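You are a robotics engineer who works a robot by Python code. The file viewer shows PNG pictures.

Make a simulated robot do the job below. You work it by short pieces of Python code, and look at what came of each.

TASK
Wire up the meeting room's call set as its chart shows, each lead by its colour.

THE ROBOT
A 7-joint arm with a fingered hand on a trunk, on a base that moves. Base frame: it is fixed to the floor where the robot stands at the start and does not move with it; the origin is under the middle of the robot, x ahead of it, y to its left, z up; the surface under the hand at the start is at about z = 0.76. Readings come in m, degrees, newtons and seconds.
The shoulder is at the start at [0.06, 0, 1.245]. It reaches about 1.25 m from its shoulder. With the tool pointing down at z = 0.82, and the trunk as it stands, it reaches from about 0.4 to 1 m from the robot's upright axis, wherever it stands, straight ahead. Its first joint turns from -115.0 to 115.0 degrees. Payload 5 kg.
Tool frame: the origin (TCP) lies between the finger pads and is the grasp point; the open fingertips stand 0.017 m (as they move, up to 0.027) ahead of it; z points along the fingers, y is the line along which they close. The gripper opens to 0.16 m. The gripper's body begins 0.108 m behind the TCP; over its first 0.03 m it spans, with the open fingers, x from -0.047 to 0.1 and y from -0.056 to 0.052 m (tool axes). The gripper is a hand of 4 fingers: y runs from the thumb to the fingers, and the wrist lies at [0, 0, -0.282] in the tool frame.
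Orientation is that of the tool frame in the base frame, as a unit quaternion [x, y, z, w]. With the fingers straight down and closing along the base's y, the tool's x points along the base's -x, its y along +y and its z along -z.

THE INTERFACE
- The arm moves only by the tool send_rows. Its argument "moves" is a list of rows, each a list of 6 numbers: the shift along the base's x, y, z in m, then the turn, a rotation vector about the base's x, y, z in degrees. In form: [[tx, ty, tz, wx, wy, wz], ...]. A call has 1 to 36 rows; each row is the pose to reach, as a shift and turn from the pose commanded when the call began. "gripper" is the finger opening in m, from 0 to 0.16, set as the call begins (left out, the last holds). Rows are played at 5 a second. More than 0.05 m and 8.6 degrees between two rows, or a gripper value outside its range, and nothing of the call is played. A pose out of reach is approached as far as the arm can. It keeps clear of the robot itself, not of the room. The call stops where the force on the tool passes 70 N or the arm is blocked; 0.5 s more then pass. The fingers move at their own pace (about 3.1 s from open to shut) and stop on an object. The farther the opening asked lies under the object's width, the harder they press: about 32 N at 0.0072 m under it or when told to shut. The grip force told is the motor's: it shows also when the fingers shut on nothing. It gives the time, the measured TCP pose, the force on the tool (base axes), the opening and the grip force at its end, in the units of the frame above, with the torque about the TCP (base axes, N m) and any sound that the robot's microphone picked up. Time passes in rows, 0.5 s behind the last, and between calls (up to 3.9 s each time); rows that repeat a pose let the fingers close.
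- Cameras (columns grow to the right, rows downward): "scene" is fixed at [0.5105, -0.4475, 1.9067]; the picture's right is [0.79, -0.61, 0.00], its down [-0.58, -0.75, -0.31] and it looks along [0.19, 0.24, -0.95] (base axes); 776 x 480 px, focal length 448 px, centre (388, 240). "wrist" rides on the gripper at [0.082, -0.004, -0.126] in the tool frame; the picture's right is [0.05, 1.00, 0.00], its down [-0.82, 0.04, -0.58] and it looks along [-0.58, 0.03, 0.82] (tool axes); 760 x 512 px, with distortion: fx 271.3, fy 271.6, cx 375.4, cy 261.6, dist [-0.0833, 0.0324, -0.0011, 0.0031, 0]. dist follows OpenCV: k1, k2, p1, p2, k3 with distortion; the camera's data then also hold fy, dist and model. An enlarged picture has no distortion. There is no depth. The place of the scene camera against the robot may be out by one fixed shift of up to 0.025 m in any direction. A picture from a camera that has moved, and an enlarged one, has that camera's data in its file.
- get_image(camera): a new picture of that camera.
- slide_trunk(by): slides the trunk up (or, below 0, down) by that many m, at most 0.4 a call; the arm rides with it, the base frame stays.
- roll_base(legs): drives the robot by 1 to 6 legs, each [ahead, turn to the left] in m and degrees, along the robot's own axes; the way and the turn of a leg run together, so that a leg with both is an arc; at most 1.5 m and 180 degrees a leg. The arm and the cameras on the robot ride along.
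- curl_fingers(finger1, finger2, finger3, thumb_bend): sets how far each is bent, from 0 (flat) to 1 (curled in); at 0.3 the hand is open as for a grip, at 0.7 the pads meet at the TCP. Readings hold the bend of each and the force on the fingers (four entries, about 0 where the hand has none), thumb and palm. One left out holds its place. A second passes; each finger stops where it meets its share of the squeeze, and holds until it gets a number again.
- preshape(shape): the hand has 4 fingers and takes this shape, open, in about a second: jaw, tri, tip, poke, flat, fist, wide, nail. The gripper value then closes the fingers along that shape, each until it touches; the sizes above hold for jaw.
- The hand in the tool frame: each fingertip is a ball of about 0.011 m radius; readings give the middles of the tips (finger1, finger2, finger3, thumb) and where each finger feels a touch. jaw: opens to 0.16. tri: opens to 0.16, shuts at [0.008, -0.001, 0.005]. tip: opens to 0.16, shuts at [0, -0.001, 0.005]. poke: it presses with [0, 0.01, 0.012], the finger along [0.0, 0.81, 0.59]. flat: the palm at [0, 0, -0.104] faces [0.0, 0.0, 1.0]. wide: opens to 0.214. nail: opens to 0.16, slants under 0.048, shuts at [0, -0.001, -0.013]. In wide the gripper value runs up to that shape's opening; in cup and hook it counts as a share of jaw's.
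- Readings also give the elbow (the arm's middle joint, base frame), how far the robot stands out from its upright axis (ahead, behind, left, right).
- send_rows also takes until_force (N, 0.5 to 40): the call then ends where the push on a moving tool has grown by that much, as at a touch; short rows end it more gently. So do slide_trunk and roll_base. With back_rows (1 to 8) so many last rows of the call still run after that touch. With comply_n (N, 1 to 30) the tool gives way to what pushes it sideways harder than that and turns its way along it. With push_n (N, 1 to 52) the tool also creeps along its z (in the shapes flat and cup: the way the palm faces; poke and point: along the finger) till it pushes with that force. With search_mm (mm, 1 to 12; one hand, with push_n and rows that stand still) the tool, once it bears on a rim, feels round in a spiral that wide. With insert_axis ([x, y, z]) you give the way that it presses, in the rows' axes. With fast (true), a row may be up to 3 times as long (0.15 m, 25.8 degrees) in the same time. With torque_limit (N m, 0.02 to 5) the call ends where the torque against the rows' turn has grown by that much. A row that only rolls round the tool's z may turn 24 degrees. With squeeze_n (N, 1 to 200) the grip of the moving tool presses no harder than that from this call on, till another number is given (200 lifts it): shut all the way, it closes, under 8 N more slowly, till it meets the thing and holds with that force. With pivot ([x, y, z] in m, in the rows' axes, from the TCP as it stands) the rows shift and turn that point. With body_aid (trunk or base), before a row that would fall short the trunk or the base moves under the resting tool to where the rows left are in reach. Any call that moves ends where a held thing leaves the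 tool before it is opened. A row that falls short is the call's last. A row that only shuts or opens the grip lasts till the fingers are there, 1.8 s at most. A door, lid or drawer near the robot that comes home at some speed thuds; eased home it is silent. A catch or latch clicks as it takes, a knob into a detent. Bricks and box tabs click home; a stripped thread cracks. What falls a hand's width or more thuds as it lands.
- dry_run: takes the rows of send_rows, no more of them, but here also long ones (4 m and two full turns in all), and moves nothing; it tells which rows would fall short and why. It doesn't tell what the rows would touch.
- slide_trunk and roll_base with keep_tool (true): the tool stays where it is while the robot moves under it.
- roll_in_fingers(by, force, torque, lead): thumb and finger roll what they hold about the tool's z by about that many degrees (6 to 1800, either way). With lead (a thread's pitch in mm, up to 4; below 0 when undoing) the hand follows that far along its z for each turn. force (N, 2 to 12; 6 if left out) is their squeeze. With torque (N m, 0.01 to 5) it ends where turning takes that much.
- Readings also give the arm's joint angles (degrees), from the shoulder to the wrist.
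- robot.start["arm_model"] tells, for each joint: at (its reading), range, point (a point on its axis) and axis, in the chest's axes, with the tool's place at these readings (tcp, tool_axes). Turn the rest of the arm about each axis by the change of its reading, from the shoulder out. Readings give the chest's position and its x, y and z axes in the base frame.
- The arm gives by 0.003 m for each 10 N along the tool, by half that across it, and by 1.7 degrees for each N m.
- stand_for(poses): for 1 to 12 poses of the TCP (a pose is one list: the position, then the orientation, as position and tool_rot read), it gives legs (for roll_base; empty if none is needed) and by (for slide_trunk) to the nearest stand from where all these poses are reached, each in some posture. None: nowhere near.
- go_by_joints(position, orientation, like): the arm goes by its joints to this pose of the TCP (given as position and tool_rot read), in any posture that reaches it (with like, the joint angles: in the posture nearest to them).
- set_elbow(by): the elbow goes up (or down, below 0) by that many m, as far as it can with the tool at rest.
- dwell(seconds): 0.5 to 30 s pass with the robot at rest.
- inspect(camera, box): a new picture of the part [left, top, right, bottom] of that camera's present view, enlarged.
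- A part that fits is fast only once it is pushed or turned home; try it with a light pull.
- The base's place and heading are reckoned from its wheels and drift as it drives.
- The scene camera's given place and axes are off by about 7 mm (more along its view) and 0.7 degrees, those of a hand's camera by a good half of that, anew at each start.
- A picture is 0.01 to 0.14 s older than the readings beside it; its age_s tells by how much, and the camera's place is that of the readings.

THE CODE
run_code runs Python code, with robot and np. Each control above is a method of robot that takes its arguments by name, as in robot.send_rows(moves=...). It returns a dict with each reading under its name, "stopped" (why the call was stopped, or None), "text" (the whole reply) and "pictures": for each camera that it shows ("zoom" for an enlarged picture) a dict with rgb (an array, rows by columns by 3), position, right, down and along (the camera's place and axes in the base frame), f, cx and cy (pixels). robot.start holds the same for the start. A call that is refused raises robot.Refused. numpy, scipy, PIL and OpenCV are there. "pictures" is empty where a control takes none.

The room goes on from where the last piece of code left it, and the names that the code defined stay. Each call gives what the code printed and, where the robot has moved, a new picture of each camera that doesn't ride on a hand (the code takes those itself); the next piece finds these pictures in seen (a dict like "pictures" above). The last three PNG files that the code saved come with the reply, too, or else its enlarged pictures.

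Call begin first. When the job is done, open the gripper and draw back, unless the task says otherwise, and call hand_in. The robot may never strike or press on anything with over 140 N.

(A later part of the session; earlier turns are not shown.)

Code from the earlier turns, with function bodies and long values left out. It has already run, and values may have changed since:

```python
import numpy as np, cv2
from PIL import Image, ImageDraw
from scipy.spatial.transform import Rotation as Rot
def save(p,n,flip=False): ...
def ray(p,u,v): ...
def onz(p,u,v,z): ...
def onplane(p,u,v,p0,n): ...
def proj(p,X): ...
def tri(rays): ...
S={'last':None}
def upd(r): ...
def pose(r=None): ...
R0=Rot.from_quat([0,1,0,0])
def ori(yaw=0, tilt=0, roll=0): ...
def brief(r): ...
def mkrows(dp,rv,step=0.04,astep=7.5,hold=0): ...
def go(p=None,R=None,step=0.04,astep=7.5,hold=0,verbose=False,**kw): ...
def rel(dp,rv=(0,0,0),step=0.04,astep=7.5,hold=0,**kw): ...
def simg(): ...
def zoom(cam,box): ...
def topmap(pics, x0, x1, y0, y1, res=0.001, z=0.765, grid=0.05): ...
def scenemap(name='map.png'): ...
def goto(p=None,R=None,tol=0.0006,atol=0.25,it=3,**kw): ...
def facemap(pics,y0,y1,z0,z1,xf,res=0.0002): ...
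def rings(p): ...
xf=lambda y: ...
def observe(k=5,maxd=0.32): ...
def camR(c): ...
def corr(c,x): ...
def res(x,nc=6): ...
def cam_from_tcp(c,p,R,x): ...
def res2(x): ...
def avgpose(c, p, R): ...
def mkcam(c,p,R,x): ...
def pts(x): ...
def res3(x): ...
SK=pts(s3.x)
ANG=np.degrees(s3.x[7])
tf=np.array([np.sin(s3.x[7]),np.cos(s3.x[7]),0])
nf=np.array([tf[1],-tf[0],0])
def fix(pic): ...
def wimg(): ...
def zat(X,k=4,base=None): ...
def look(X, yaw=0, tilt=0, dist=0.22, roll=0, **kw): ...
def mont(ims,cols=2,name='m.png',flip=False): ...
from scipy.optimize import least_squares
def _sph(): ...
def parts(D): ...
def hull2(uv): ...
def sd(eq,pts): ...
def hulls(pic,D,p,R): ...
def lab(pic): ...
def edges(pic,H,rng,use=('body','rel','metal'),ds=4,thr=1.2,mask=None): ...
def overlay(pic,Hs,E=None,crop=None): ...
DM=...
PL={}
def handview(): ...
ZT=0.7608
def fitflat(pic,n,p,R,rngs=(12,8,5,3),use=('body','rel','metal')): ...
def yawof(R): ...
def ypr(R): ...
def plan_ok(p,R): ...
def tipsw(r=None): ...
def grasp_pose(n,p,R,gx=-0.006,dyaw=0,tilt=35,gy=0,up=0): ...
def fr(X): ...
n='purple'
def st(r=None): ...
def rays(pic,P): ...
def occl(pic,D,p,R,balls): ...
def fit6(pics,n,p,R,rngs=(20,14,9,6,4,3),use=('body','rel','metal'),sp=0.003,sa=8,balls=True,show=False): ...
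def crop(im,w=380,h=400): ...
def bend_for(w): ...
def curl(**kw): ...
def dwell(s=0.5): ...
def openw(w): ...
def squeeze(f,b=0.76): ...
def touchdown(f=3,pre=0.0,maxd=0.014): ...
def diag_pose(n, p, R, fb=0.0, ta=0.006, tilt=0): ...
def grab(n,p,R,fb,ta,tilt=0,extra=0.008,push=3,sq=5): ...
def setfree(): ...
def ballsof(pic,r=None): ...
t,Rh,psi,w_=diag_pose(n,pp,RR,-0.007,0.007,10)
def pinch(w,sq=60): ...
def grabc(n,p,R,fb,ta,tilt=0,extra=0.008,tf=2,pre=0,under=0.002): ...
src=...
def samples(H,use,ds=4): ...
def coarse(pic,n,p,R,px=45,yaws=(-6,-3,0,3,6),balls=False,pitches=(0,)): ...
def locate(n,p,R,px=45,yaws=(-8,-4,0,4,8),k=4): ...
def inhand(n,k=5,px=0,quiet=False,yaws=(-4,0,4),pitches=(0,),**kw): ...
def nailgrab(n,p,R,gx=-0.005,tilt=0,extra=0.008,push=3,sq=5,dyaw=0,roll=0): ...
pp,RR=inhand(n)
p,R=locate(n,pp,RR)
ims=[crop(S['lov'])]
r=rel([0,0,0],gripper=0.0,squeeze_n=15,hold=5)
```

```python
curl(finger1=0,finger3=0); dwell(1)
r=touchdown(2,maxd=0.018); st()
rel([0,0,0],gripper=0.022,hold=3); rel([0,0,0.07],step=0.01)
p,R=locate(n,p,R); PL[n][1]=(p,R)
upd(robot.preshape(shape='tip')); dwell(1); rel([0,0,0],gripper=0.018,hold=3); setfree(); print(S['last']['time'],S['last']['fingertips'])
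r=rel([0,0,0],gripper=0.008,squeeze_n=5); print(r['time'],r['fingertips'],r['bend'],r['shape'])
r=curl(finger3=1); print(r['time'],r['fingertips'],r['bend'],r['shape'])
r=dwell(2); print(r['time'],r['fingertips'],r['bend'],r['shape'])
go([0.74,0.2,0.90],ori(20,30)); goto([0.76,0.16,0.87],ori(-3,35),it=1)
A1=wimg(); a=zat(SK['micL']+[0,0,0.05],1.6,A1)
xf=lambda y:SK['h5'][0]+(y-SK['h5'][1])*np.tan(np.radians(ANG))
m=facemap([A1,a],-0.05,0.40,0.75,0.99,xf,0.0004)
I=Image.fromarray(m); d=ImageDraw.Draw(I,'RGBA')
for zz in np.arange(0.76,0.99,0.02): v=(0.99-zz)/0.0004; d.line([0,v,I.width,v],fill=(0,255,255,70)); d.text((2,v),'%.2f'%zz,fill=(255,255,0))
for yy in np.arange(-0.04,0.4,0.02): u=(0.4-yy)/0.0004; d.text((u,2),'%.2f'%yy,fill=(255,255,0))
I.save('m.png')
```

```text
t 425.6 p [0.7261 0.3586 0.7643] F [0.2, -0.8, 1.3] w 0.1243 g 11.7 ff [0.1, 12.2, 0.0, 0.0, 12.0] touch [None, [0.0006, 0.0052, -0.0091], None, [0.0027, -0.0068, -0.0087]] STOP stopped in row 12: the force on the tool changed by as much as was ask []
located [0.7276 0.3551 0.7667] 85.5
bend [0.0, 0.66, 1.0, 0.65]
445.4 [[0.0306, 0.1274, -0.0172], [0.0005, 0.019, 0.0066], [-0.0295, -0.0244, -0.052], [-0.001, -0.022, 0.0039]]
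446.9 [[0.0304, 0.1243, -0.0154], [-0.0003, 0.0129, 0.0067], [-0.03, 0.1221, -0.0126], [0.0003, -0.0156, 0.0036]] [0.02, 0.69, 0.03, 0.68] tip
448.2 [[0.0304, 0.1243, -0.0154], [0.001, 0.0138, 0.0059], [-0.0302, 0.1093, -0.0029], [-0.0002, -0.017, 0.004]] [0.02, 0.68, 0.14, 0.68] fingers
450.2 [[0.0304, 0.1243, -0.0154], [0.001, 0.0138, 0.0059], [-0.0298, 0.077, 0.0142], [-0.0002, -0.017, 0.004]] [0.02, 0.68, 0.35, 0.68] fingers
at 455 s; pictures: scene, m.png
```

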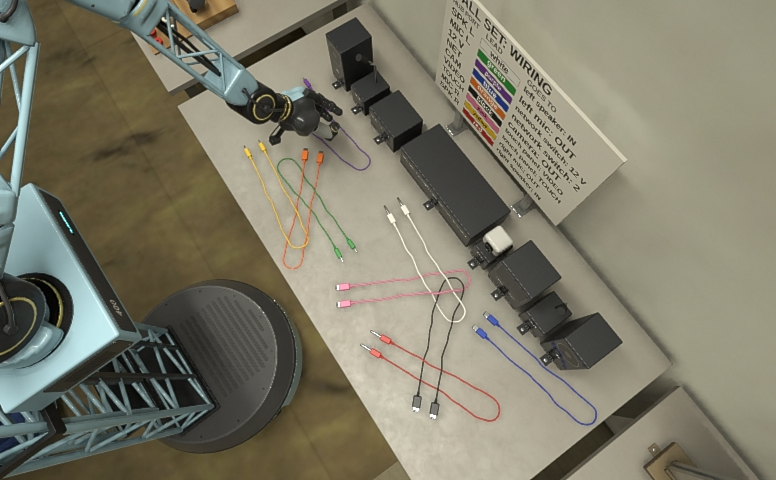

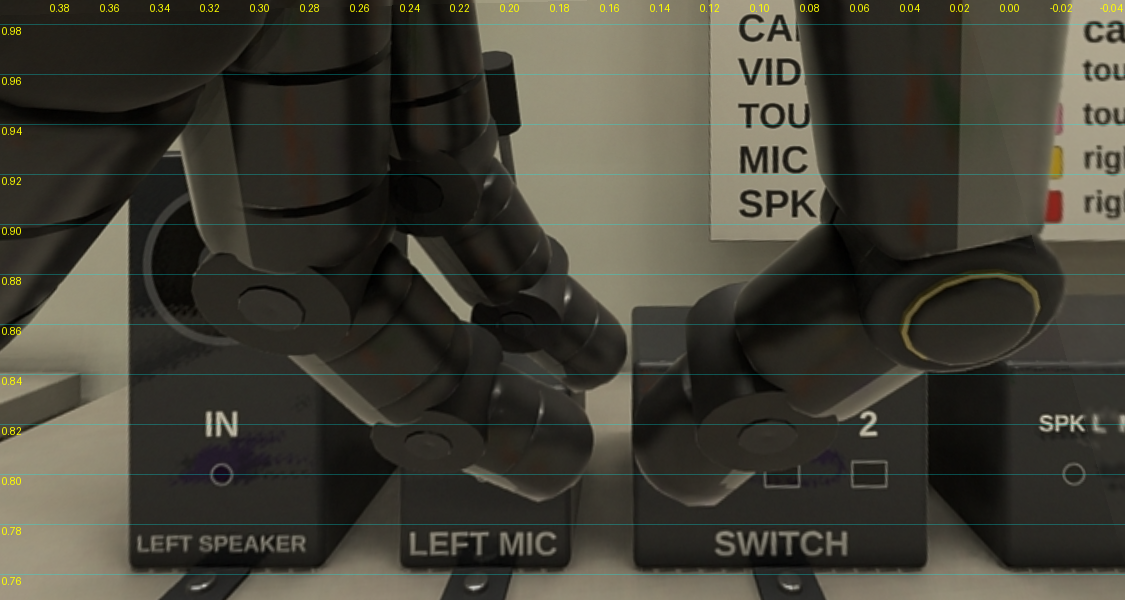

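```python
go([0.73,0.3,0.90],ori(50,10))
upd(robot.preshape(shape='nail')); dwell(1); r=rel([0,0,0],gripper=0.016,hold=5)
goto([0.7276,0.335,0.79],ori(85.5,0),it=1)
p,R=locate(n,p,R); ims=[crop(S['lov'])]
nailgrab(n,p,R,gx=-0.0215,extra=0.003,push=5); inhand(n,px=30); ims.append(crop(S['ov'][0]))
r=rel([0,0,0.012],step=0.004,hold=2); st(); inhand(n,px=20); ims.append(crop(S['ov'][0]))
r=rel([0,0,0],gripper=0.0,squeeze_n=12,hold=5); st(); print(r['fingertips']); inhand(n,px=20); ims.append(crop(S['ov'][0]))
mont(ims,4,flip=True)
```

```text
located [0.7269 0.3558 0.7667] 85.5
t 470.3 p [0.7219 0.3351 0.7587] F [0.9, 0.7, 1.5] w 0.0157 g 0.1 ff [0.0, 0.1, 0.0, 0.0, 0.8] touch [None, None, None, [-0.0006, -0.0197, -0.0015]] STOP stopped in row 9: the force on the tool changed by as much as was aske []
t 472.6 p [0.7215 0.3361 0.759 ] F [-2.13, 0.34, 5.57] w 0.0013 g 4.7 ff [4.9, 3.1, 2.9, 0.0, 3.1] touch [[0.0297, 0.1141, 0.0029], [-0.0032, 0.0021, -0.0095], [-0.0303, 0.1151, 0.0018], [-0.0023, -0.0039, -0.0106]]   []
[[0.0299, 0.1145, -0.006], [-0.0006, 0.0094, -0.0129], [-0.03, 0.1146, -0.0077], [0.0001, -0.0139, -0.0142]] [0.09, 0.75, 0.1, 0.86]
in hand [-21.6  -0.   -9.3] rel [ 3.1  2.4 -2.6] world [0.7234 0.3582 0.7688] [88.8  2.4 -1.3] q 96 1.0
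t 473.7 p [0.722  0.3356 0.77  ] F [-0.38, -0.29, 0.27] w 0.0013 g 4.9 ff [0.3, 3.0, 0.0, 0.0, 3.1] touch [[0.0292, 0.1058, 0.0099], [-0.0024, 0.0021, -0.0084], None, [-0.0023, -0.0041, -0.0089]]   []
in hand [-22.    0.   -8.5] rel [ 2.7  3.2 -1.7] world [0.7243 0.3571 0.7786] [88.5  3.2 -1.6] q 94 1.0
t 475.0 p [0.722  0.3358 0.7697] F [-0.26, -0.07, -0.17] w 0.0013 g 4.8 ff [0.0, 2.9, 0.0, 0.0, 3.1] touch [None, [-0.0023, 0.0023, -0.0093], None, [-0.0019, -0.004, -0.0094]]   []
[[0.0297, 0.1127, -0.0055], [-0.0006, 0.0094, -0.0129], [-0.0301, 0.1107, -0.0042], [0.0001, -0.0139, -0.0142]]
in hand [-22.    0.   -8.5] rel [ 2.8  3.3 -1.9] world [0.7243 0.3572 0.7783] [88.6  3.3 -1.9] q 94 1.0
at 475 s; pictures: scene, m.png
```

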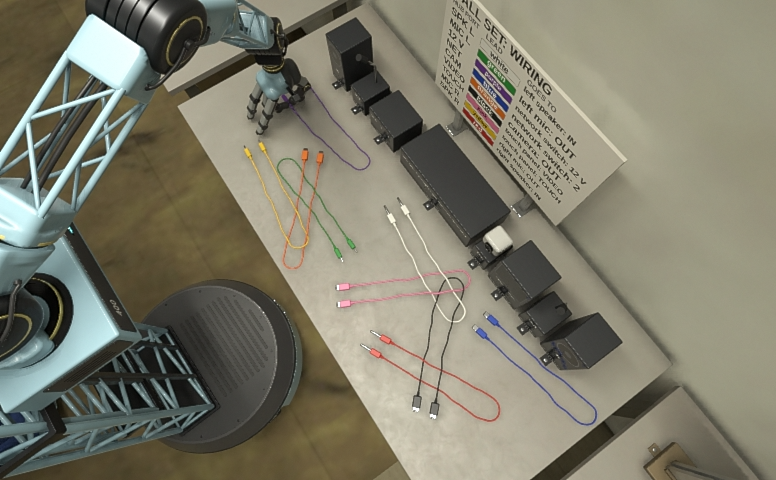

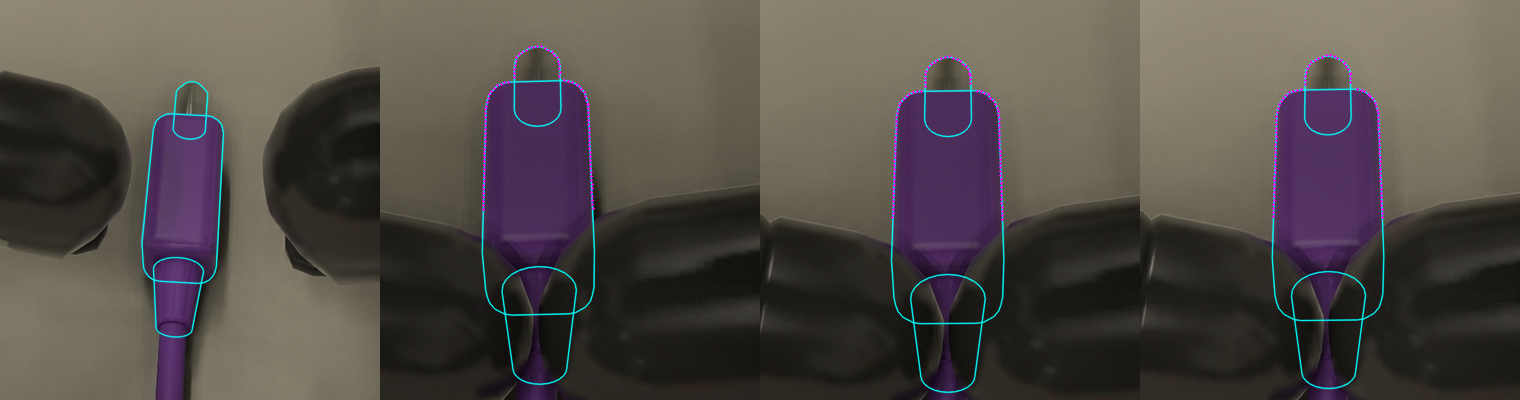

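```python
curl(finger1=0,finger3=0); dwell(1); st()
rel([0,0,0.05],step=0.015); inhand(n,px=20)
go([0.745,0.27,0.83],ori(45,0),step=0.015,astep=5); inhand(n,px=20)
r=go([0.77,0.20,0.81],ori(-3,0),step=0.015,astep=5,hold=2); st(); inhand(n,px=20)
mont([S['ov'][0],wimg()],flip=True)
```

```text
t 476.9 p [0.722  0.3357 0.7696] F [0.21, 0.09, -0.29] w 0.1216 g 2.6 ff [0.1, 3.1, 0.0, 0.0, 3.1] touch [None, [-0.0021, 0.0021, -0.0086], None, [-0.0018, -0.004, -0.0088]]   []
in hand [-22.    0.   -8.6] rel [ 2.7  3.1 -1.8] world [0.7251 0.3569 0.8295] [88.6  3.2 -1.8] q 94 1.0
in hand [-20.9  -0.1  -9.6] rel [ 3.   3.  -3.5] world [0.7607 0.2843 0.8383] [48.1  2.8 -3.4] q 95 0.99
t 483.0 p [0.7689 0.2014 0.8087] F [0.12, 0.28, 0.15] w 0.1216 g 2.7 ff [0.1, 3.1, 0.1, 0.1, 3.0] touch [None, [-0.0011, 0.0021, -0.0094], None, [-0.0028, -0.0037, -0.0095]]   []
in hand [-21.8  -0.2  -8.5] rel [ 2.5  3.5 -1.6] world [0.7907 0.2    0.8169] [-0.8  3.6 -1.6] q 93 0.98
at 483 s; pictures: scene, m.png
```

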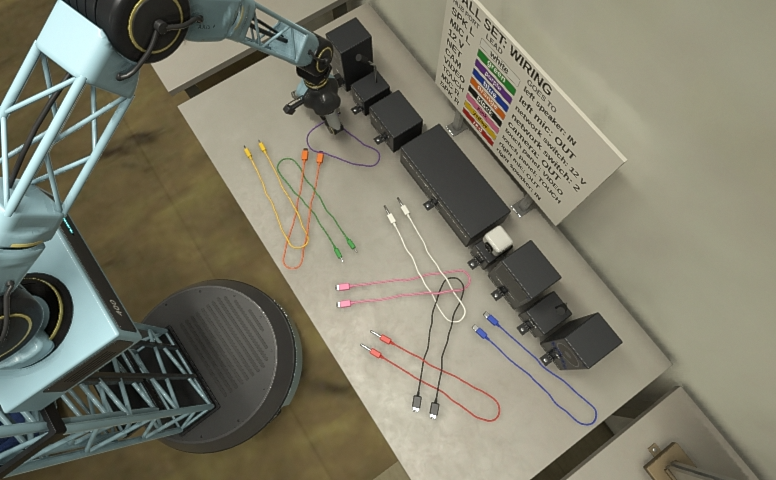

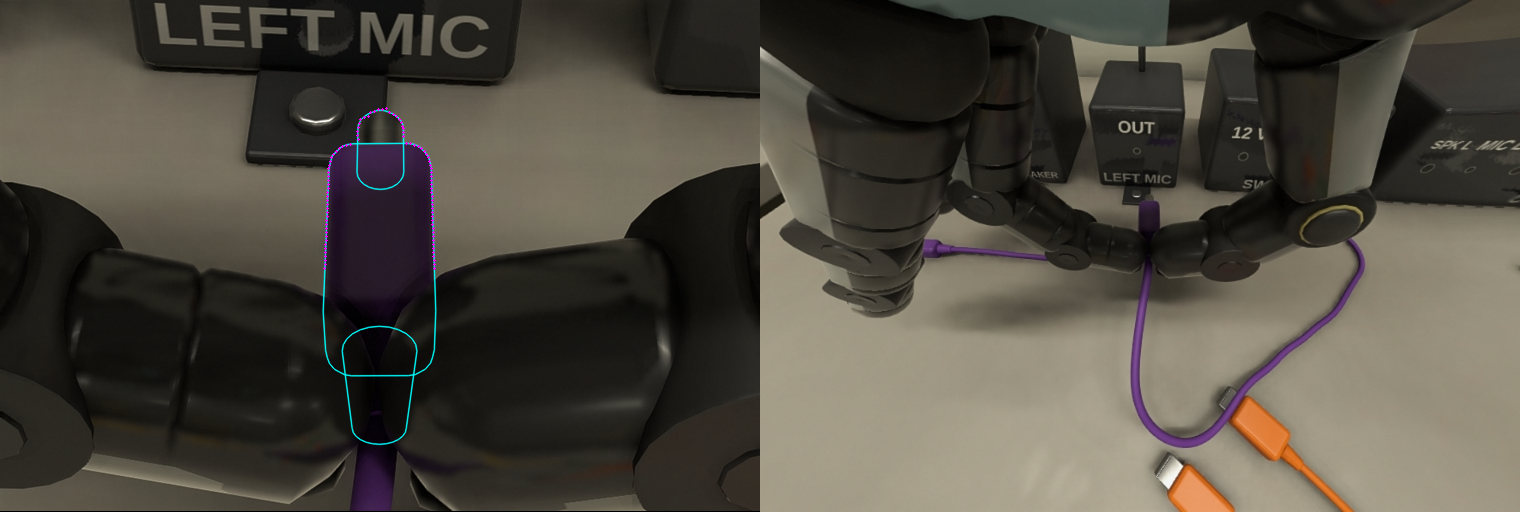

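```python
src='''
RF=Rot.from_matrix(np.stack([nf,tf,[0,0,1]],1))
def tipof(n,p,R): return p+R.apply([DM[n]['L']/2+DM[n]['ml'],0,0])
def camfix(pics,prior=0.0006):
    obs=[]
    for z in pics:
        for c,ci,co in rings(z):
            X=onplane(z,*c,SK['h5'],nf); m=min(SK,key=lambda q:np.linalg.norm(SK[q]-X))
            if np.linalg.norm(SK[m]-X)<0.004: obs.append((z,c,m))
    if not obs: return np.zeros(3),[]
    def f(d): return np.concatenate([(proj(z,SK[m]-d)-c)*np.linalg.norm(SK[m]-z['position'])/z['f']/0.00006 for z,c,m in obs]+[d/prior])
    s=least_squares(f,np.zeros(3),x_scale=0.001,loss='soft_l1')
    return s.x,sorted(set(m for _,_,m in obs))
def measure(n,sk,px=0,wide=True,**kw):
    pp,RR=inhand(n,px=px,quiet=True,**kw); z=S['z']; pics=[z]
    if wide:
        w=wimg(); pics+=[zat(SK[sk]+tf*s,3.5,w) for s in (-0.03,0.03)]
    d,ms=camfix(pics); pp=pp+d; S['cd']=d; S['ptrue']=z['tcp']+d
    e=RF.inv().apply(tipof(n,pp,RR)-SK[sk]); a=ypr(RF.inv()*RR)
    print('tip(depth,left,up) mm',(e*1000).round(2),'ypr',a,'ih',(S['ih'][0]*1000).round(1),ypr(R0*S['ih'][1]),'cam',(d*1000).round(1),ms,'q',S['fitq'][0],round(S['fitq'][1],2))
    S['e']=e; S['pp']=pp; S['RR']=RR
    return e,pp,RR
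def hand_for(n,sk,depth,roll=0,dy=0,dz=0,yaw=0,pitch=0):
    Rp=RF*Rot.from_euler('ZYX',[yaw,pitch,roll],degrees=True); tip=SK[sk]+RF.apply([depth,dy,dz])
    pc=tip-Rp.apply([DM[n]['L']/2+DM[n]['ml'],0,0]); q,Q=S['ih']; Rh=Rp*Q.inv()
    return pc-Rh.apply(q),Rh
def servo(n,sk,depth,roll=0,dy=0,dz=0,yaw=0,pitch=0,**kw):
    # relative move from the last measure
    t,Rh=hand_for(n,sk,depth,roll,dy,dz,yaw,pitch)
    return rel(t-S['ptrue'],(Rh*S['z']['R'].inv()).as_rotvec(degrees=True),step=0.008,astep=4,hold=1,**kw)
'''
open('h17.py','w').write(src); exec(src)
sk='sw12'
t,Rh=hand_for(n,sk,-0.03,roll=26); r=go(t,Rh,step=0.015,astep=4,hold=1); st()
measure(n,sk,px=20); servo(n,sk,-0.010,26); dwell(); st(); measure(n,sk)
mont([S['ov'][0],wimg()],flip=True)
```

```text
t 485.3 p [0.8003 0.1299 0.7926] F [-0.8, 0.7, 0.8] w 0.1216 g 2.9 ff [0.0, 2.6, 0.1, 0.0, 3.0] touch [None, [-0.0014, 0.001, -0.0093], None, [-0.0019, -0.0048, -0.0087]]   []
tip(depth,left,up) mm [-30.58  -1.99  -0.95] ypr [ 0.   2.2 25.3] ih [-20.7  -0.8  -8.8] [ 1.2  5.5 -2.4] cam [-0.   1.  -0.3] ['sw1', 'sw12'] q 90 1.0
t 486.8 p [0.8198 0.132  0.7929] F [-0.11, 0.07, -0.03] w 0.1216 g 3.0 ff [0.0, 2.7, 0.1, 0.0, 3.0] touch [None, [-0.0009, 0.0012, -0.0091], None, [-0.0023, -0.0048, -0.0088]]   []
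tip(depth,left,up) mm [-11.43   0.98  -0.48] ypr [ 0.4  0.4 25.6] ih [-20.6  -0.7  -9. ] [ 1.5  5.9 -2.9] cam [ 0.2  0.7 -1.5] ['sw1', 'sw12'] q 91 1.0
at 487 s; pictures: scene, m.png
```

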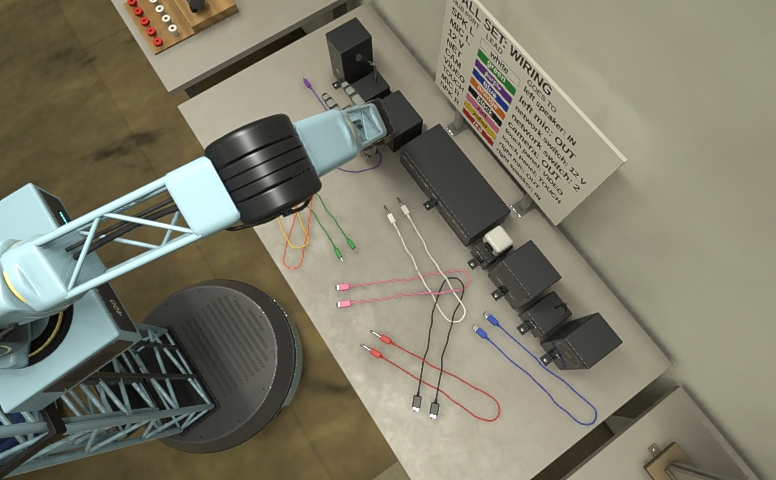

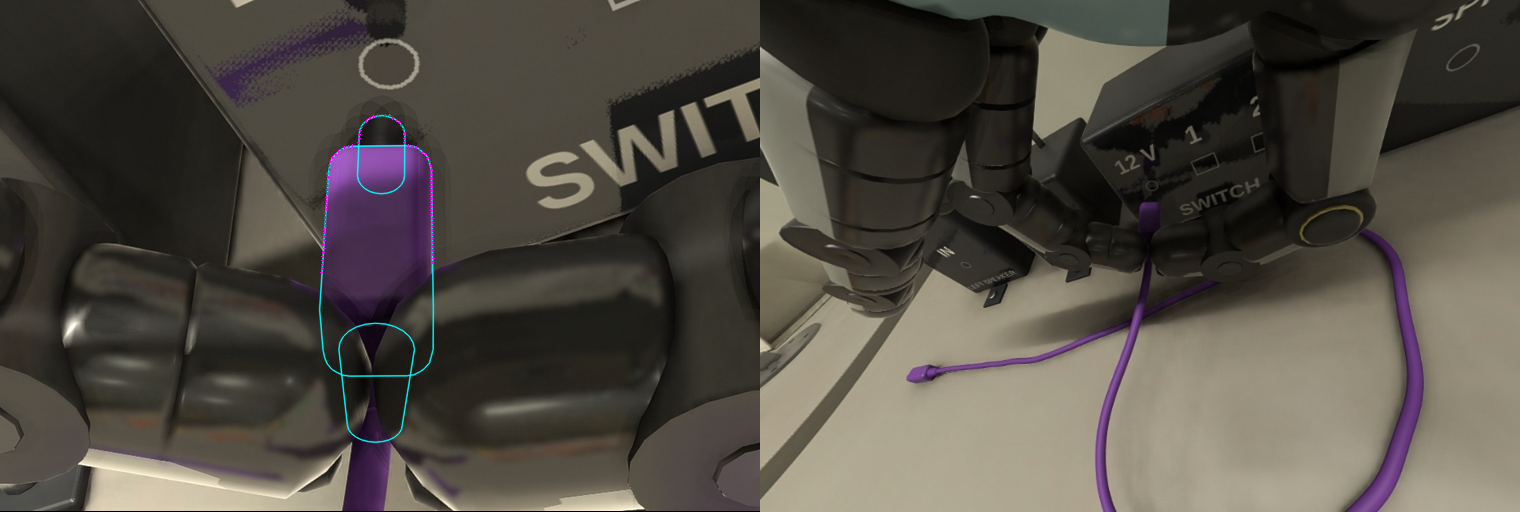

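```python
ims=[]
servo(n,sk,-0.003,25.6); dwell(); st(); measure(n,sk); ims.append(crop(S['ov'][0],380,500))
servo(n,sk,-0.001,25.6); dwell(); st(); measure(n,sk); ims.append(crop(S['ov'][0],380,500))
for i in range(2):
    r=rel(nf*0.002,step=0.001,hold=3); st(); measure(n,sk); ims.append(crop(S['z']['rgb'],380,500))
    if np.linalg.norm(r['mean force'])>2: break
mont(ims,4,flip=True)
```

```text
t 488.1 p [0.8293 0.1319 0.7925] F [0.11, -0.03, -0.16] w 0.1216 g 2.9 ff [0.0, 2.7, 0.0, 0.0, 2.9] touch [None, [-0.0004, 0.0018, -0.0087], None, [-0.0019, -0.0036, -0.0097]]   []
tip(depth,left,up) mm [-2.49  0.29 -0.61] ypr [-0.2 -0.3 25.8] ih [-20.5  -0.6  -9. ] [ 1.4  5.6 -2.4] cam [-0.5  0.7 -2. ] ['sw1'] q 92 1.0
t 489.2 p [0.8301 0.1302 0.7935] F [-0.77, 0.18, 0.18] w 0.1216 g 3.4 ff [0.0, 2.7, 0.1, 0.1, 3.1] touch [None, [-0.0012, 0.0016, -0.0095], None, [-0.0026, -0.0045, -0.0084]]   []
tip(depth,left,up) mm [-1.96 -0.58  1.26] ypr [-0.3 -0.4 25.6] ih [-20.6  -0.7  -8.9] [ 1.5  5.5 -2.6] cam [-0.3  1.2 -0.4] ['sw1'] q 92 0.97
t 490.2 p [0.8322 0.1301 0.7926] F [-2.46, -0.29, 0.2] w 0.1216 g 3.0 ff [0.0, 3.1, 0.1, 0.0, 3.3] touch [None, [-0.0022, 0.0014, -0.0098], None, [-0.0016, -0.0053, -0.0091]]   []
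tip(depth,left,up) mm [ 0.1  -0.97  1.35] ypr [-1.6 -3.5 23.7] ih [-20.5  -0.5  -8.5] [ 1.8  2.1 -4.5] cam [-0.5  1.3 -1.3] ['sw1'] q 93 0.91
at 490 s; pictures: scene, m.png
```

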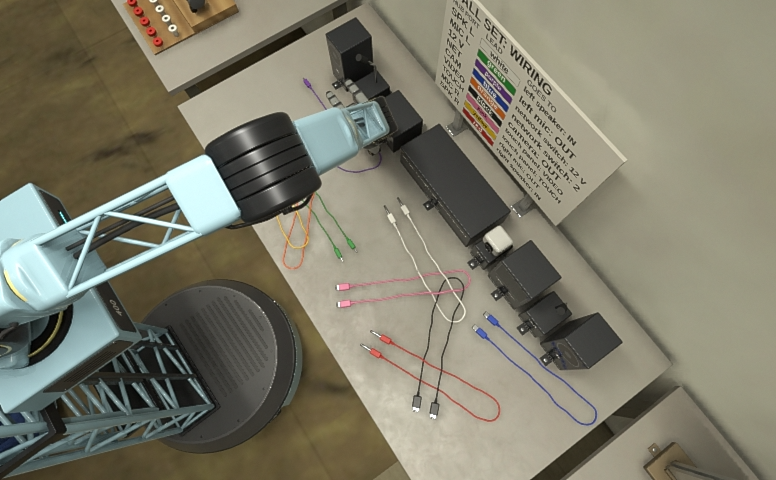

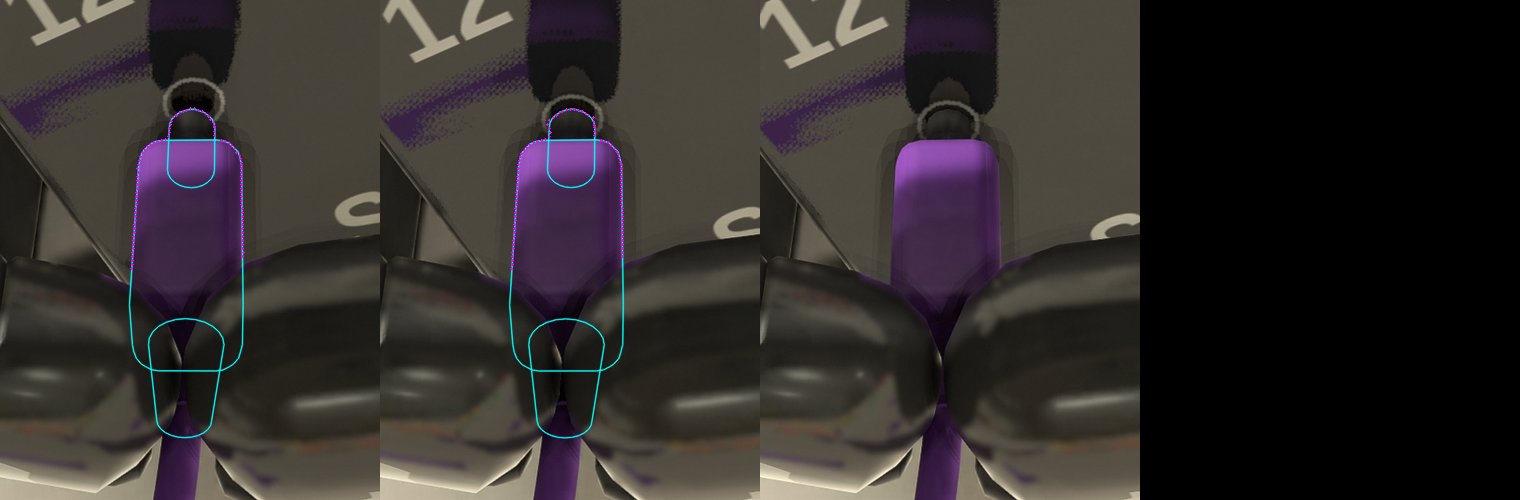

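```python
r=dwell(1); print(r['text'])
a=zoom('scene',[320,70,450,150]); b=zat(SK[sk],6)
mont([a,b['rgb'][::-1,::-1]])
```

```text
time: 491.2
position: [0.8322, 0.1301, 0.7926]
tool_rot: [0.053, 0.967, 0.242, 0.054]
contact_force: [-2.3, 0.8, -0.2]
mean force: [-2.53, 0.21, -0.03]
moment: [0.03, -0.04, -0.04]
gripper_width: 0.1216
grasp_force: 2.9
shape: fingers
bend: [0.06, 0.75, 0.03, 0.86]
finger forces: [0.0, 3.1, 0.1, 0.0, 3.3, 0.1]
fingertips: [[0.0301, 0.1187, -0.0105], [-0.0001, 0.0096, -0.0124], [-0.0296, 0.1227, -0.013], [0.0001, -0.0139, -0.0142]]
touch: [-, [-0.0018, 0.0012, -0.0091], -, [-0.0013, -0.0051, -0.0103]]
joint angles: [20.3, 71.2, 30.8, 84.9, -1.0, 23.6, -93.0]
elbow: [0.524, -0.1487, 1.384]
trunk travel left (down, up): [-0.613, 0.377]
robot x, y, heading: [0.001, 0.0014, 0.1]
stands out: [0.882, 0.31, 0.35, 0.35]
chest position: [0.0006, -0.0001, 1.258]
chest axes: [[1.0, 0.0, 0.0], [0.0, 1.0, 0.0], [0.0, 0.0, 1.0]]
at 491 s; pictures: scene, m.png
```

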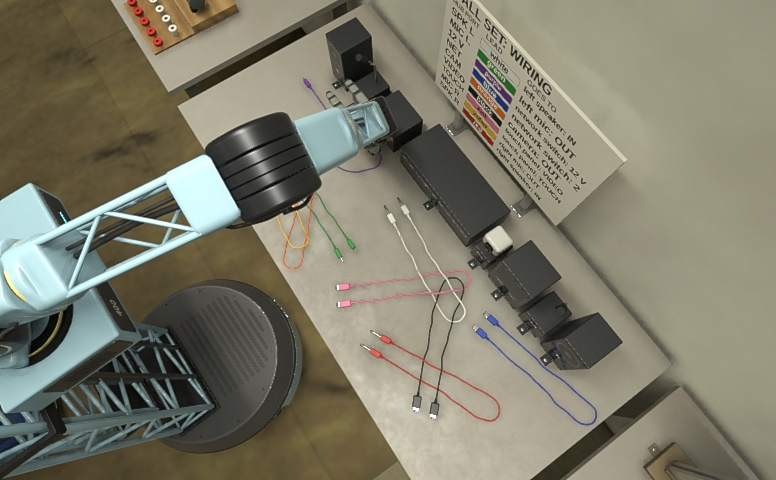

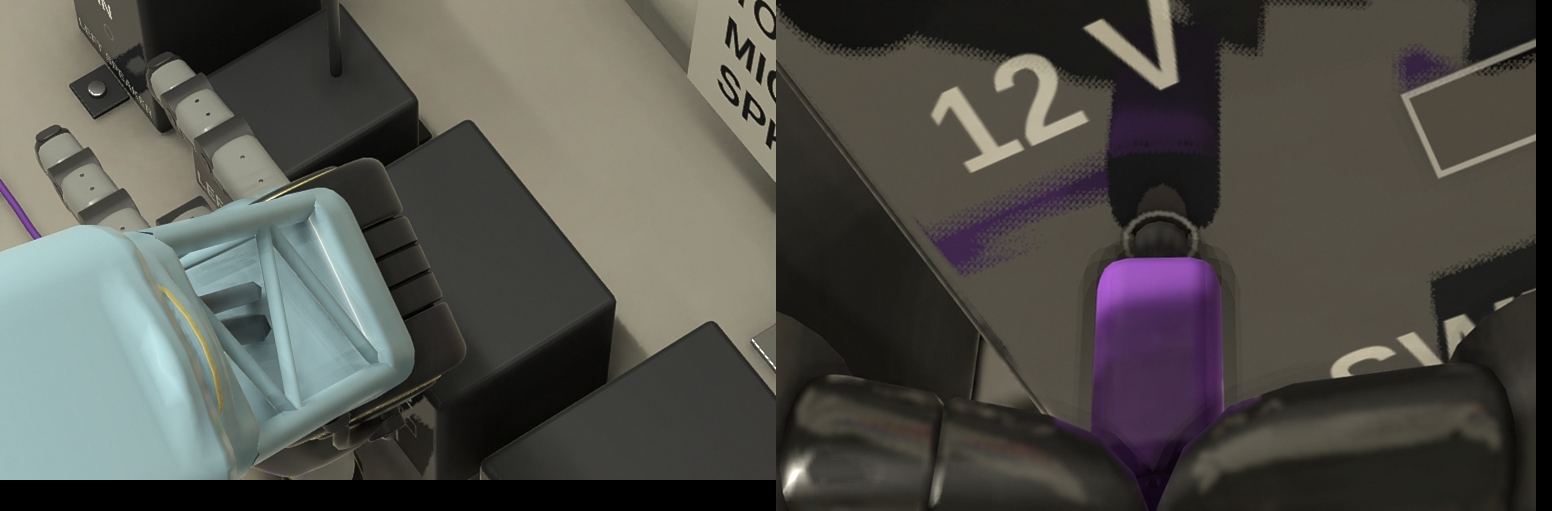

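```python
ims=[]
for i in range(4):
    r=rel(nf*0.0015,step=0.001,hold=3); st(); print(r['moment']); measure(n,sk,use=('body',),sa=3,sp=0.001); ims.append(crop(S['z']['rgb'],380,500))
    if np.linalg.norm(r['mean force'])>6: break
mont(ims,4,flip=True)
```

```text
t 492.3 p [0.8334 0.1306 0.7922] F [-3.85, 0.28, 0.18] w 0.1216 g 4.0 ff [0.0, 3.5, 0.0, 0.0, 3.7] touch [None, [-0.002, 0.002, -0.0091], None, [-0.0032, -0.0061, -0.01]]   []
[-0.03, -0.03, -0.06]
tip(depth,left,up) mm [ 1.16 -0.86  1.3 ] ypr [-1.3 -4.1 23.4] ih [-20.4  -0.4  -8.6] [ 2.4  1.7 -4.8] cam [-0.4  0.4 -0.7] ['sw1'] q 69 1.0
t 493.4 p [0.8337 0.1293 0.7926] F [-5.23, 0.26, -0.3] w 0.1216 g 4.0 ff [0.0, 3.7, 0.1, 0.0, 4.1] touch [None, [-0.0029, 0.0018, -0.0092], None, [-0.0028, -0.0045, -0.0102]]   []
[-0.01, -0.02, -0.03]
tip(depth,left,up) mm [ 1.57 -0.94  1.5 ] ypr [-1.  -4.7 23.2] ih [-20.1  -0.4  -8.7] [ 2.8  1.2 -4.9] cam [-0.5  1.1 -1.1] ['sw1'] q 68 1.0
t 494.5 p [0.8341 0.1305 0.791 ] F [-5.86, 0.32, -0.13] w 0.1216 g 4.2 ff [0.0, 3.9, 0.1, 0.0, 4.7] touch [None, [-0.0031, 0.002, -0.0097], None, [-0.0046, -0.0051, -0.0115]]   []
[-0.02, -0.05, -0.03]
tip(depth,left,up) mm [ 2.33 -0.76  1.13] ypr [-1.8 -5.3 23.6] ih [-20.1  -0.5  -9. ] [ 2.4  0.3 -4.6] cam [-0.2  1.  -0.3] ['sw1'] q 71 1.0
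t 495.7 p [0.8364 0.1302 0.792 ] F [-7.75, 0.36, 0.14] w 0.1286 g 4.8 ff [0.1, 4.6, 0.0, 0.0, 5.5] touch [None, [-0.0032, 0.0018, -0.0101], None, [-0.0054, -0.0061, -0.0113]]   []
[-0.02, -0.03, -0.04]
tip(depth,left,up) mm [ 3.04 -0.88  1.21] ypr [-1.8 -5.3 23.6] ih [-19.6  -0.5  -8.9] [ 2.5  0.4 -4.6] cam [-0.5  1.3 -1. ] ['sw1'] q 67 1.0
at 496 s; pictures: scene, m.png
```

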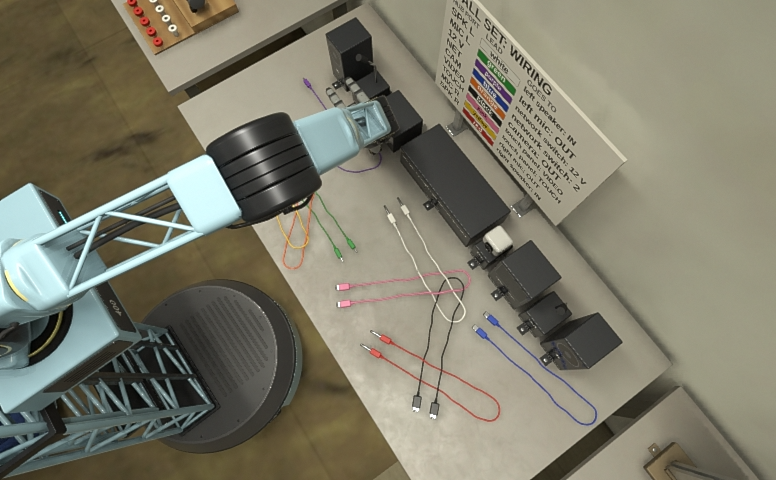

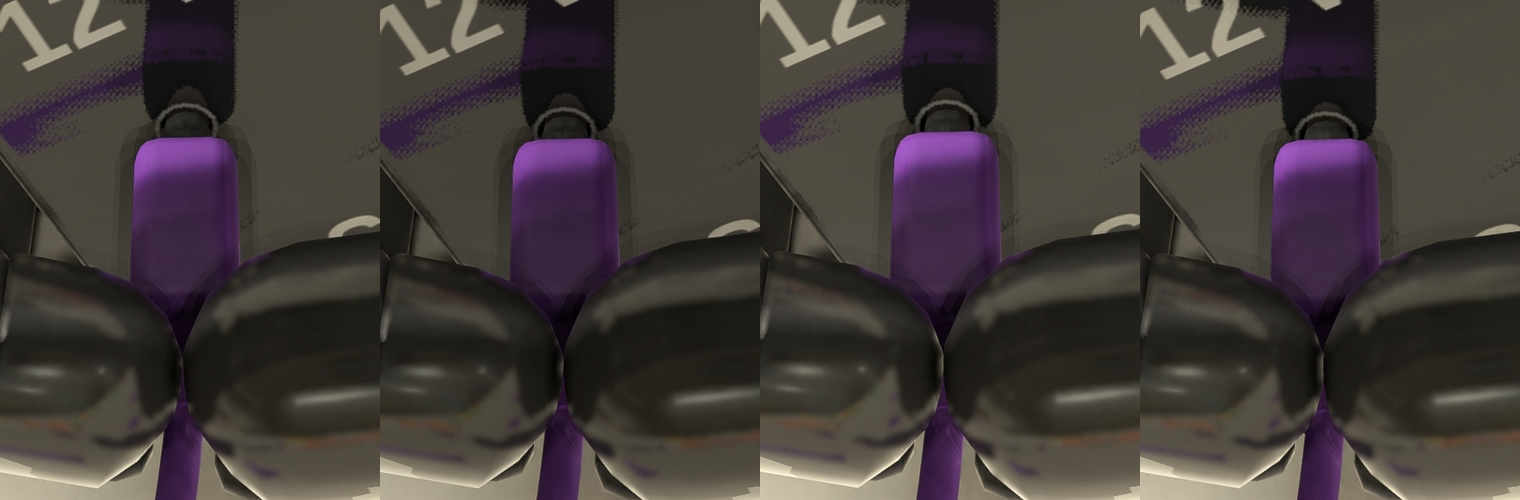

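```python
ims=[]
for i in range(4):
    r=rel(nf*0.002,step=0.001,hold=3); st(); print(r['moment'],[k for k in r if k not in ('stopped','text','time','position','tool_rot','contact_force','mean force','moment','gripper_width','grasp_force','shape','bend','finger forces','fingertips','touch','joint angles','elbow','trunk travel left (down, up)','robot x, y, heading','stands out','chest position','chest axes','pictures')]); measure(n,sk,use=('body',),sa=3,sp=0.001); ims.append(crop(S['z']['rgb'],380,500))
    if np.linalg.norm(r['mean force'])>15: break
mont(ims,4,flip=True)
```

```text
t 496.8 p [0.8367 0.1301 0.7919] F [-10.79, 0.37, -0.05] w 0.1216 g 6.5 ff [0.1, 5.0, 0.0, 0.0, 8.1] touch [None, [-0.0035, 0.0041, -0.0098], None, [-0.0054, -0.0055, -0.0089]]   []
[-0.01, -0.07, -0.1] ["joints allow a turn about the tool's z of"]
tip(depth,left,up) mm [ 3.66 -0.85  1.46] ypr [-1.7 -5.2 23.2] ih [-19.5  -0.5  -8.9] [ 2.6  0.4 -5. ] cam [-0.3  0.7 -0.4] ['sw1'] q 68 1.0
t 497.9 p [0.8394 0.1303 0.7924] F [-10.17, -0.38, 0.08] w 0.1242 g 6.7 ff [0.0, 4.9, 0.0, 0.0, 7.6] touch [None, [-0.0036, 0.0031, -0.0103], None, [-0.0056, -0.0065, -0.0101]]   []
[0.0, -0.06, -0.09] ["joints allow a turn about the tool's z of"]
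tip(depth,left,up) mm [ 5.64 -0.98  2.04] ypr [-2.  -5.2 23.7] ih [-19.5  -0.5  -9.1] [ 2.3  0.4 -4.5] cam [-0.4  0.8 -0.6] ['sw1'] q 68 1.0
t 499.0 p [0.8414 0.1301 0.7927] F [-10.38, 0.38, 0.12] w 0.1231 g 6.4 ff [0.1, 5.1, 0.0, 0.0, 8.3] touch [None, [-0.0047, 0.0022, -0.0103], None, [-0.006, -0.0063, -0.0093]]   [('heard', 'snap')]
[0.0, -0.06, -0.11] ["joints allow a turn about the tool's z of", 'heard']
tip(depth,left,up) mm [ 7.49 -1.    1.77] ypr [-1.5 -5.6 23.4] ih [-19.3  -0.4  -8.9] [ 2.9  0.2 -4.8] cam [-0.6  0.7 -1.4] ['sw1'] q 67 1.0
t 500.1 p [0.8416 0.1305 0.7926] F [-15.96, -0.01, 0.97] w 0.1284 g 9.2 ff [0.1, 5.6, 0.0, 0.0, 12.8] touch [None, [-0.0041, 0.0034, -0.0097], None, [-0.0057, -0.0057, -0.0068]]   []
[0.02, -0.1, -0.11] ["joints allow a turn about the tool's z of"]
tip(depth,left,up) mm [ 7.59 -0.98  1.77] ypr [-2.1 -5.6 23.5] ih [-19.3  -0.5  -9.1] [ 2.4 -0.2 -4.7] cam [-0.6  0.7 -1.3] ['sw1'] q 69 1.0
at 500 s; pictures: scene, m.png
```

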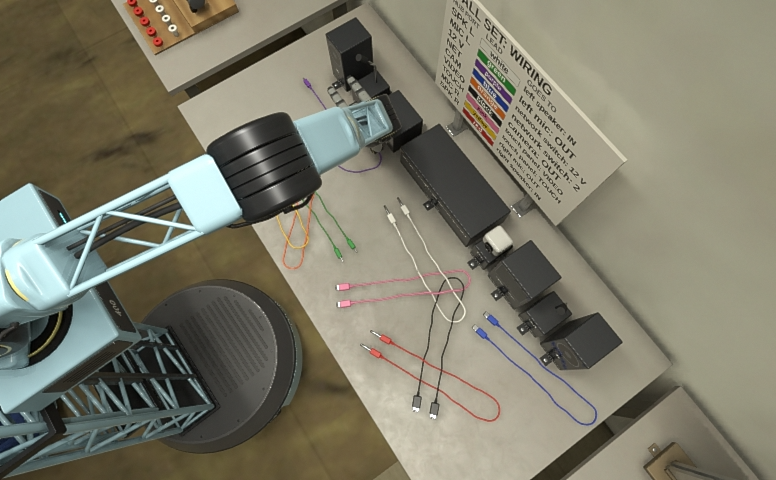

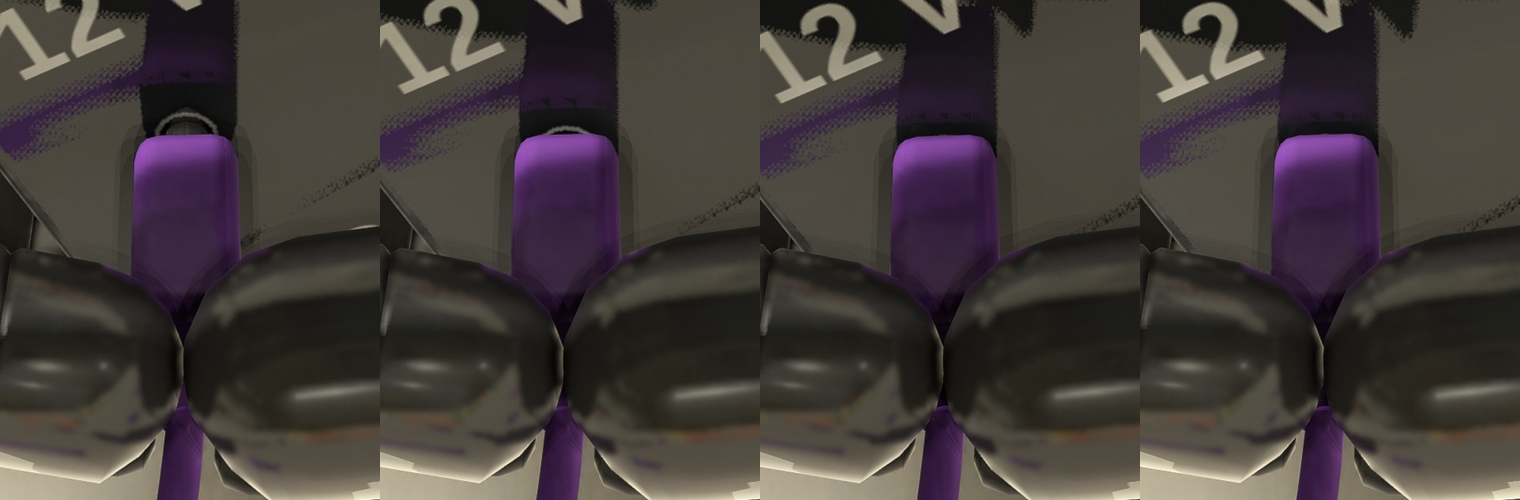

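```python
r=rel(-nf*0.0055,step=0.002,hold=3); st()
r=rel(-nf*0.0012,step=0.002,hold=3); st(); measure(n,sk,use=('body',),sa=3,sp=0.001)
r=rel(nf*0.0008,gripper=0.014,hold=3); st()
Rh=pose()[1]
r=rel(Rh.apply([0.006,0,-0.02]),step=0.006); st()
r=rel([-0.02,0,0.02],step=0.015); 
upd(robot.preshape(shape='tip'))
goto([0.80,0.10,0.87],ori(-3,15),it=1)
z=zat(SK[sk]-nf*0.015,4); d,ms=camfix([z]); z['position']=z['position']+d
pp,RR=fit6(z,n,SK[sk]-nf*DM[n]['L']/2,RF*Rot.from_euler('x',25,degrees=True),balls=False,use=('body','rel'))
print(RF.inv().apply(tipof(n,pp,RR)-SK[sk])*1000,ypr(RF.inv()*RR),ms,S['fitq'])
mont([S['ov'][0],wimg()],flip=True)
```

```text
t 501.4 p [0.8413 0.1303 0.7928] F [-5.21, 0.23, 1.43] w 0.1279 g 5.0 ff [0.1, 4.7, 0.0, 0.0, 5.5] touch [None, [-0.0035, 0.0013, -0.0096], None, [-0.0049, -0.0065, -0.0105]]   []
t 502.3 p [0.8399 0.1305 0.7932] F [-0.95, 0.26, 0.42] w 0.1276 g 3.7 ff [0.0, 3.9, 0.1, 0.1, 3.9] touch [None, [-0.0029, 0.0018, -0.0089], None, [-0.0036, -0.0051, -0.0097]]   []
tip(depth,left,up) mm [ 6.7  -1.28  2.55] ypr [-2.  -5.2 24.1] ih [-19.4  -0.6  -8.7] [ 2.3  0.5 -4.2] cam [-0.3  0.1 -0.4] ['sw1'] q 68 1.0
t 503.7 p [0.8404 0.1302 0.7928] F [0.06, -0.17, 0.02] w 0.0148 g 0.0 ff [0.0, 0.0, 0.1, 0.0, 0.1] touch None   []
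t 504.9 p [0.8325 0.1208 0.8099] F [0.5, -0.4, 0.1] w 0.0148 g 0.1 ff [0.1, 0.0, 0.1, 0.0, 0.0] touch None   []
[ 7.822  -0.2213  1.4322] [-0.8 -2.2 25.8] ['micL', 'sw1', 'sw2'] (83, 1.0)
at 509 s; pictures: scene, m.png
```

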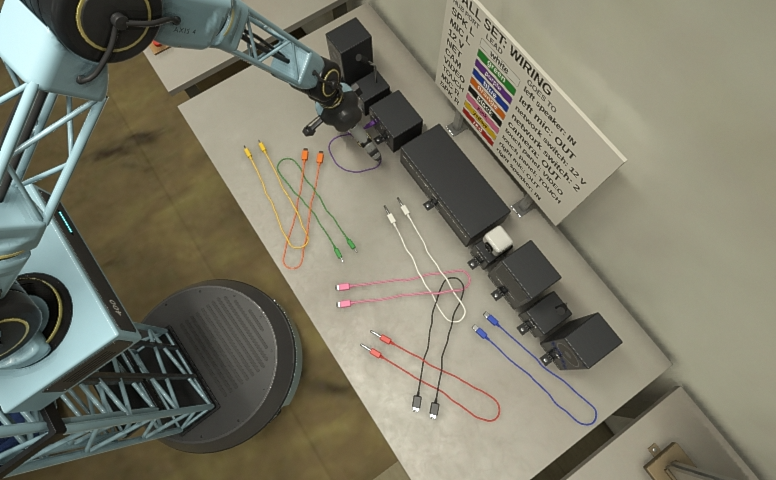

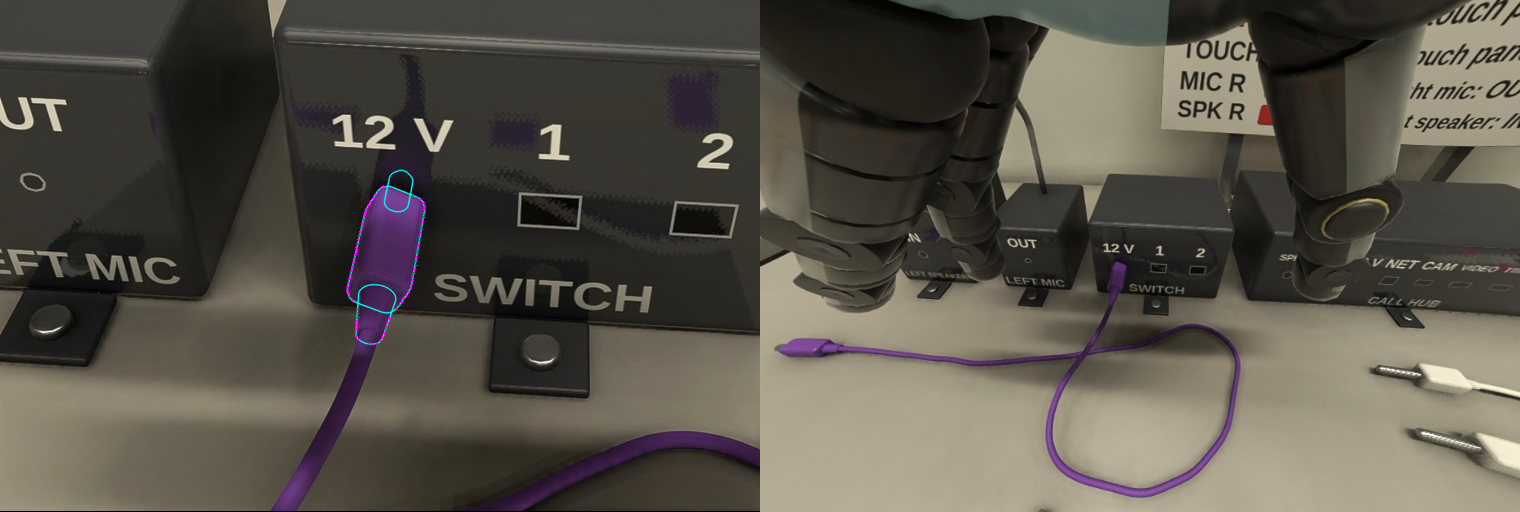

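```python
za=z
look(SK[sk]-nf*0.015,50,0,0.22); zb=zat(SK[sk]-nf*0.015,4); d,ms=camfix([zb]); zb['position']=zb['position']+d
go(pose()[0]+[-0.03,0,0.03])
look([0.60,0.07,0.763],0,-25,0.30); c1=zat([0.57,0.06,0.763],2.2)
look([0.72,-0.37,0.763],0,-25,0.30); c2=zat([0.745,-0.38,0.763],2.5)
c3=zat([0.58,-0.48,0.763],3)
mont([zb,c1,c2,c3],flip=True)
```

```text
at 518 s; pictures: scene, m.png
```

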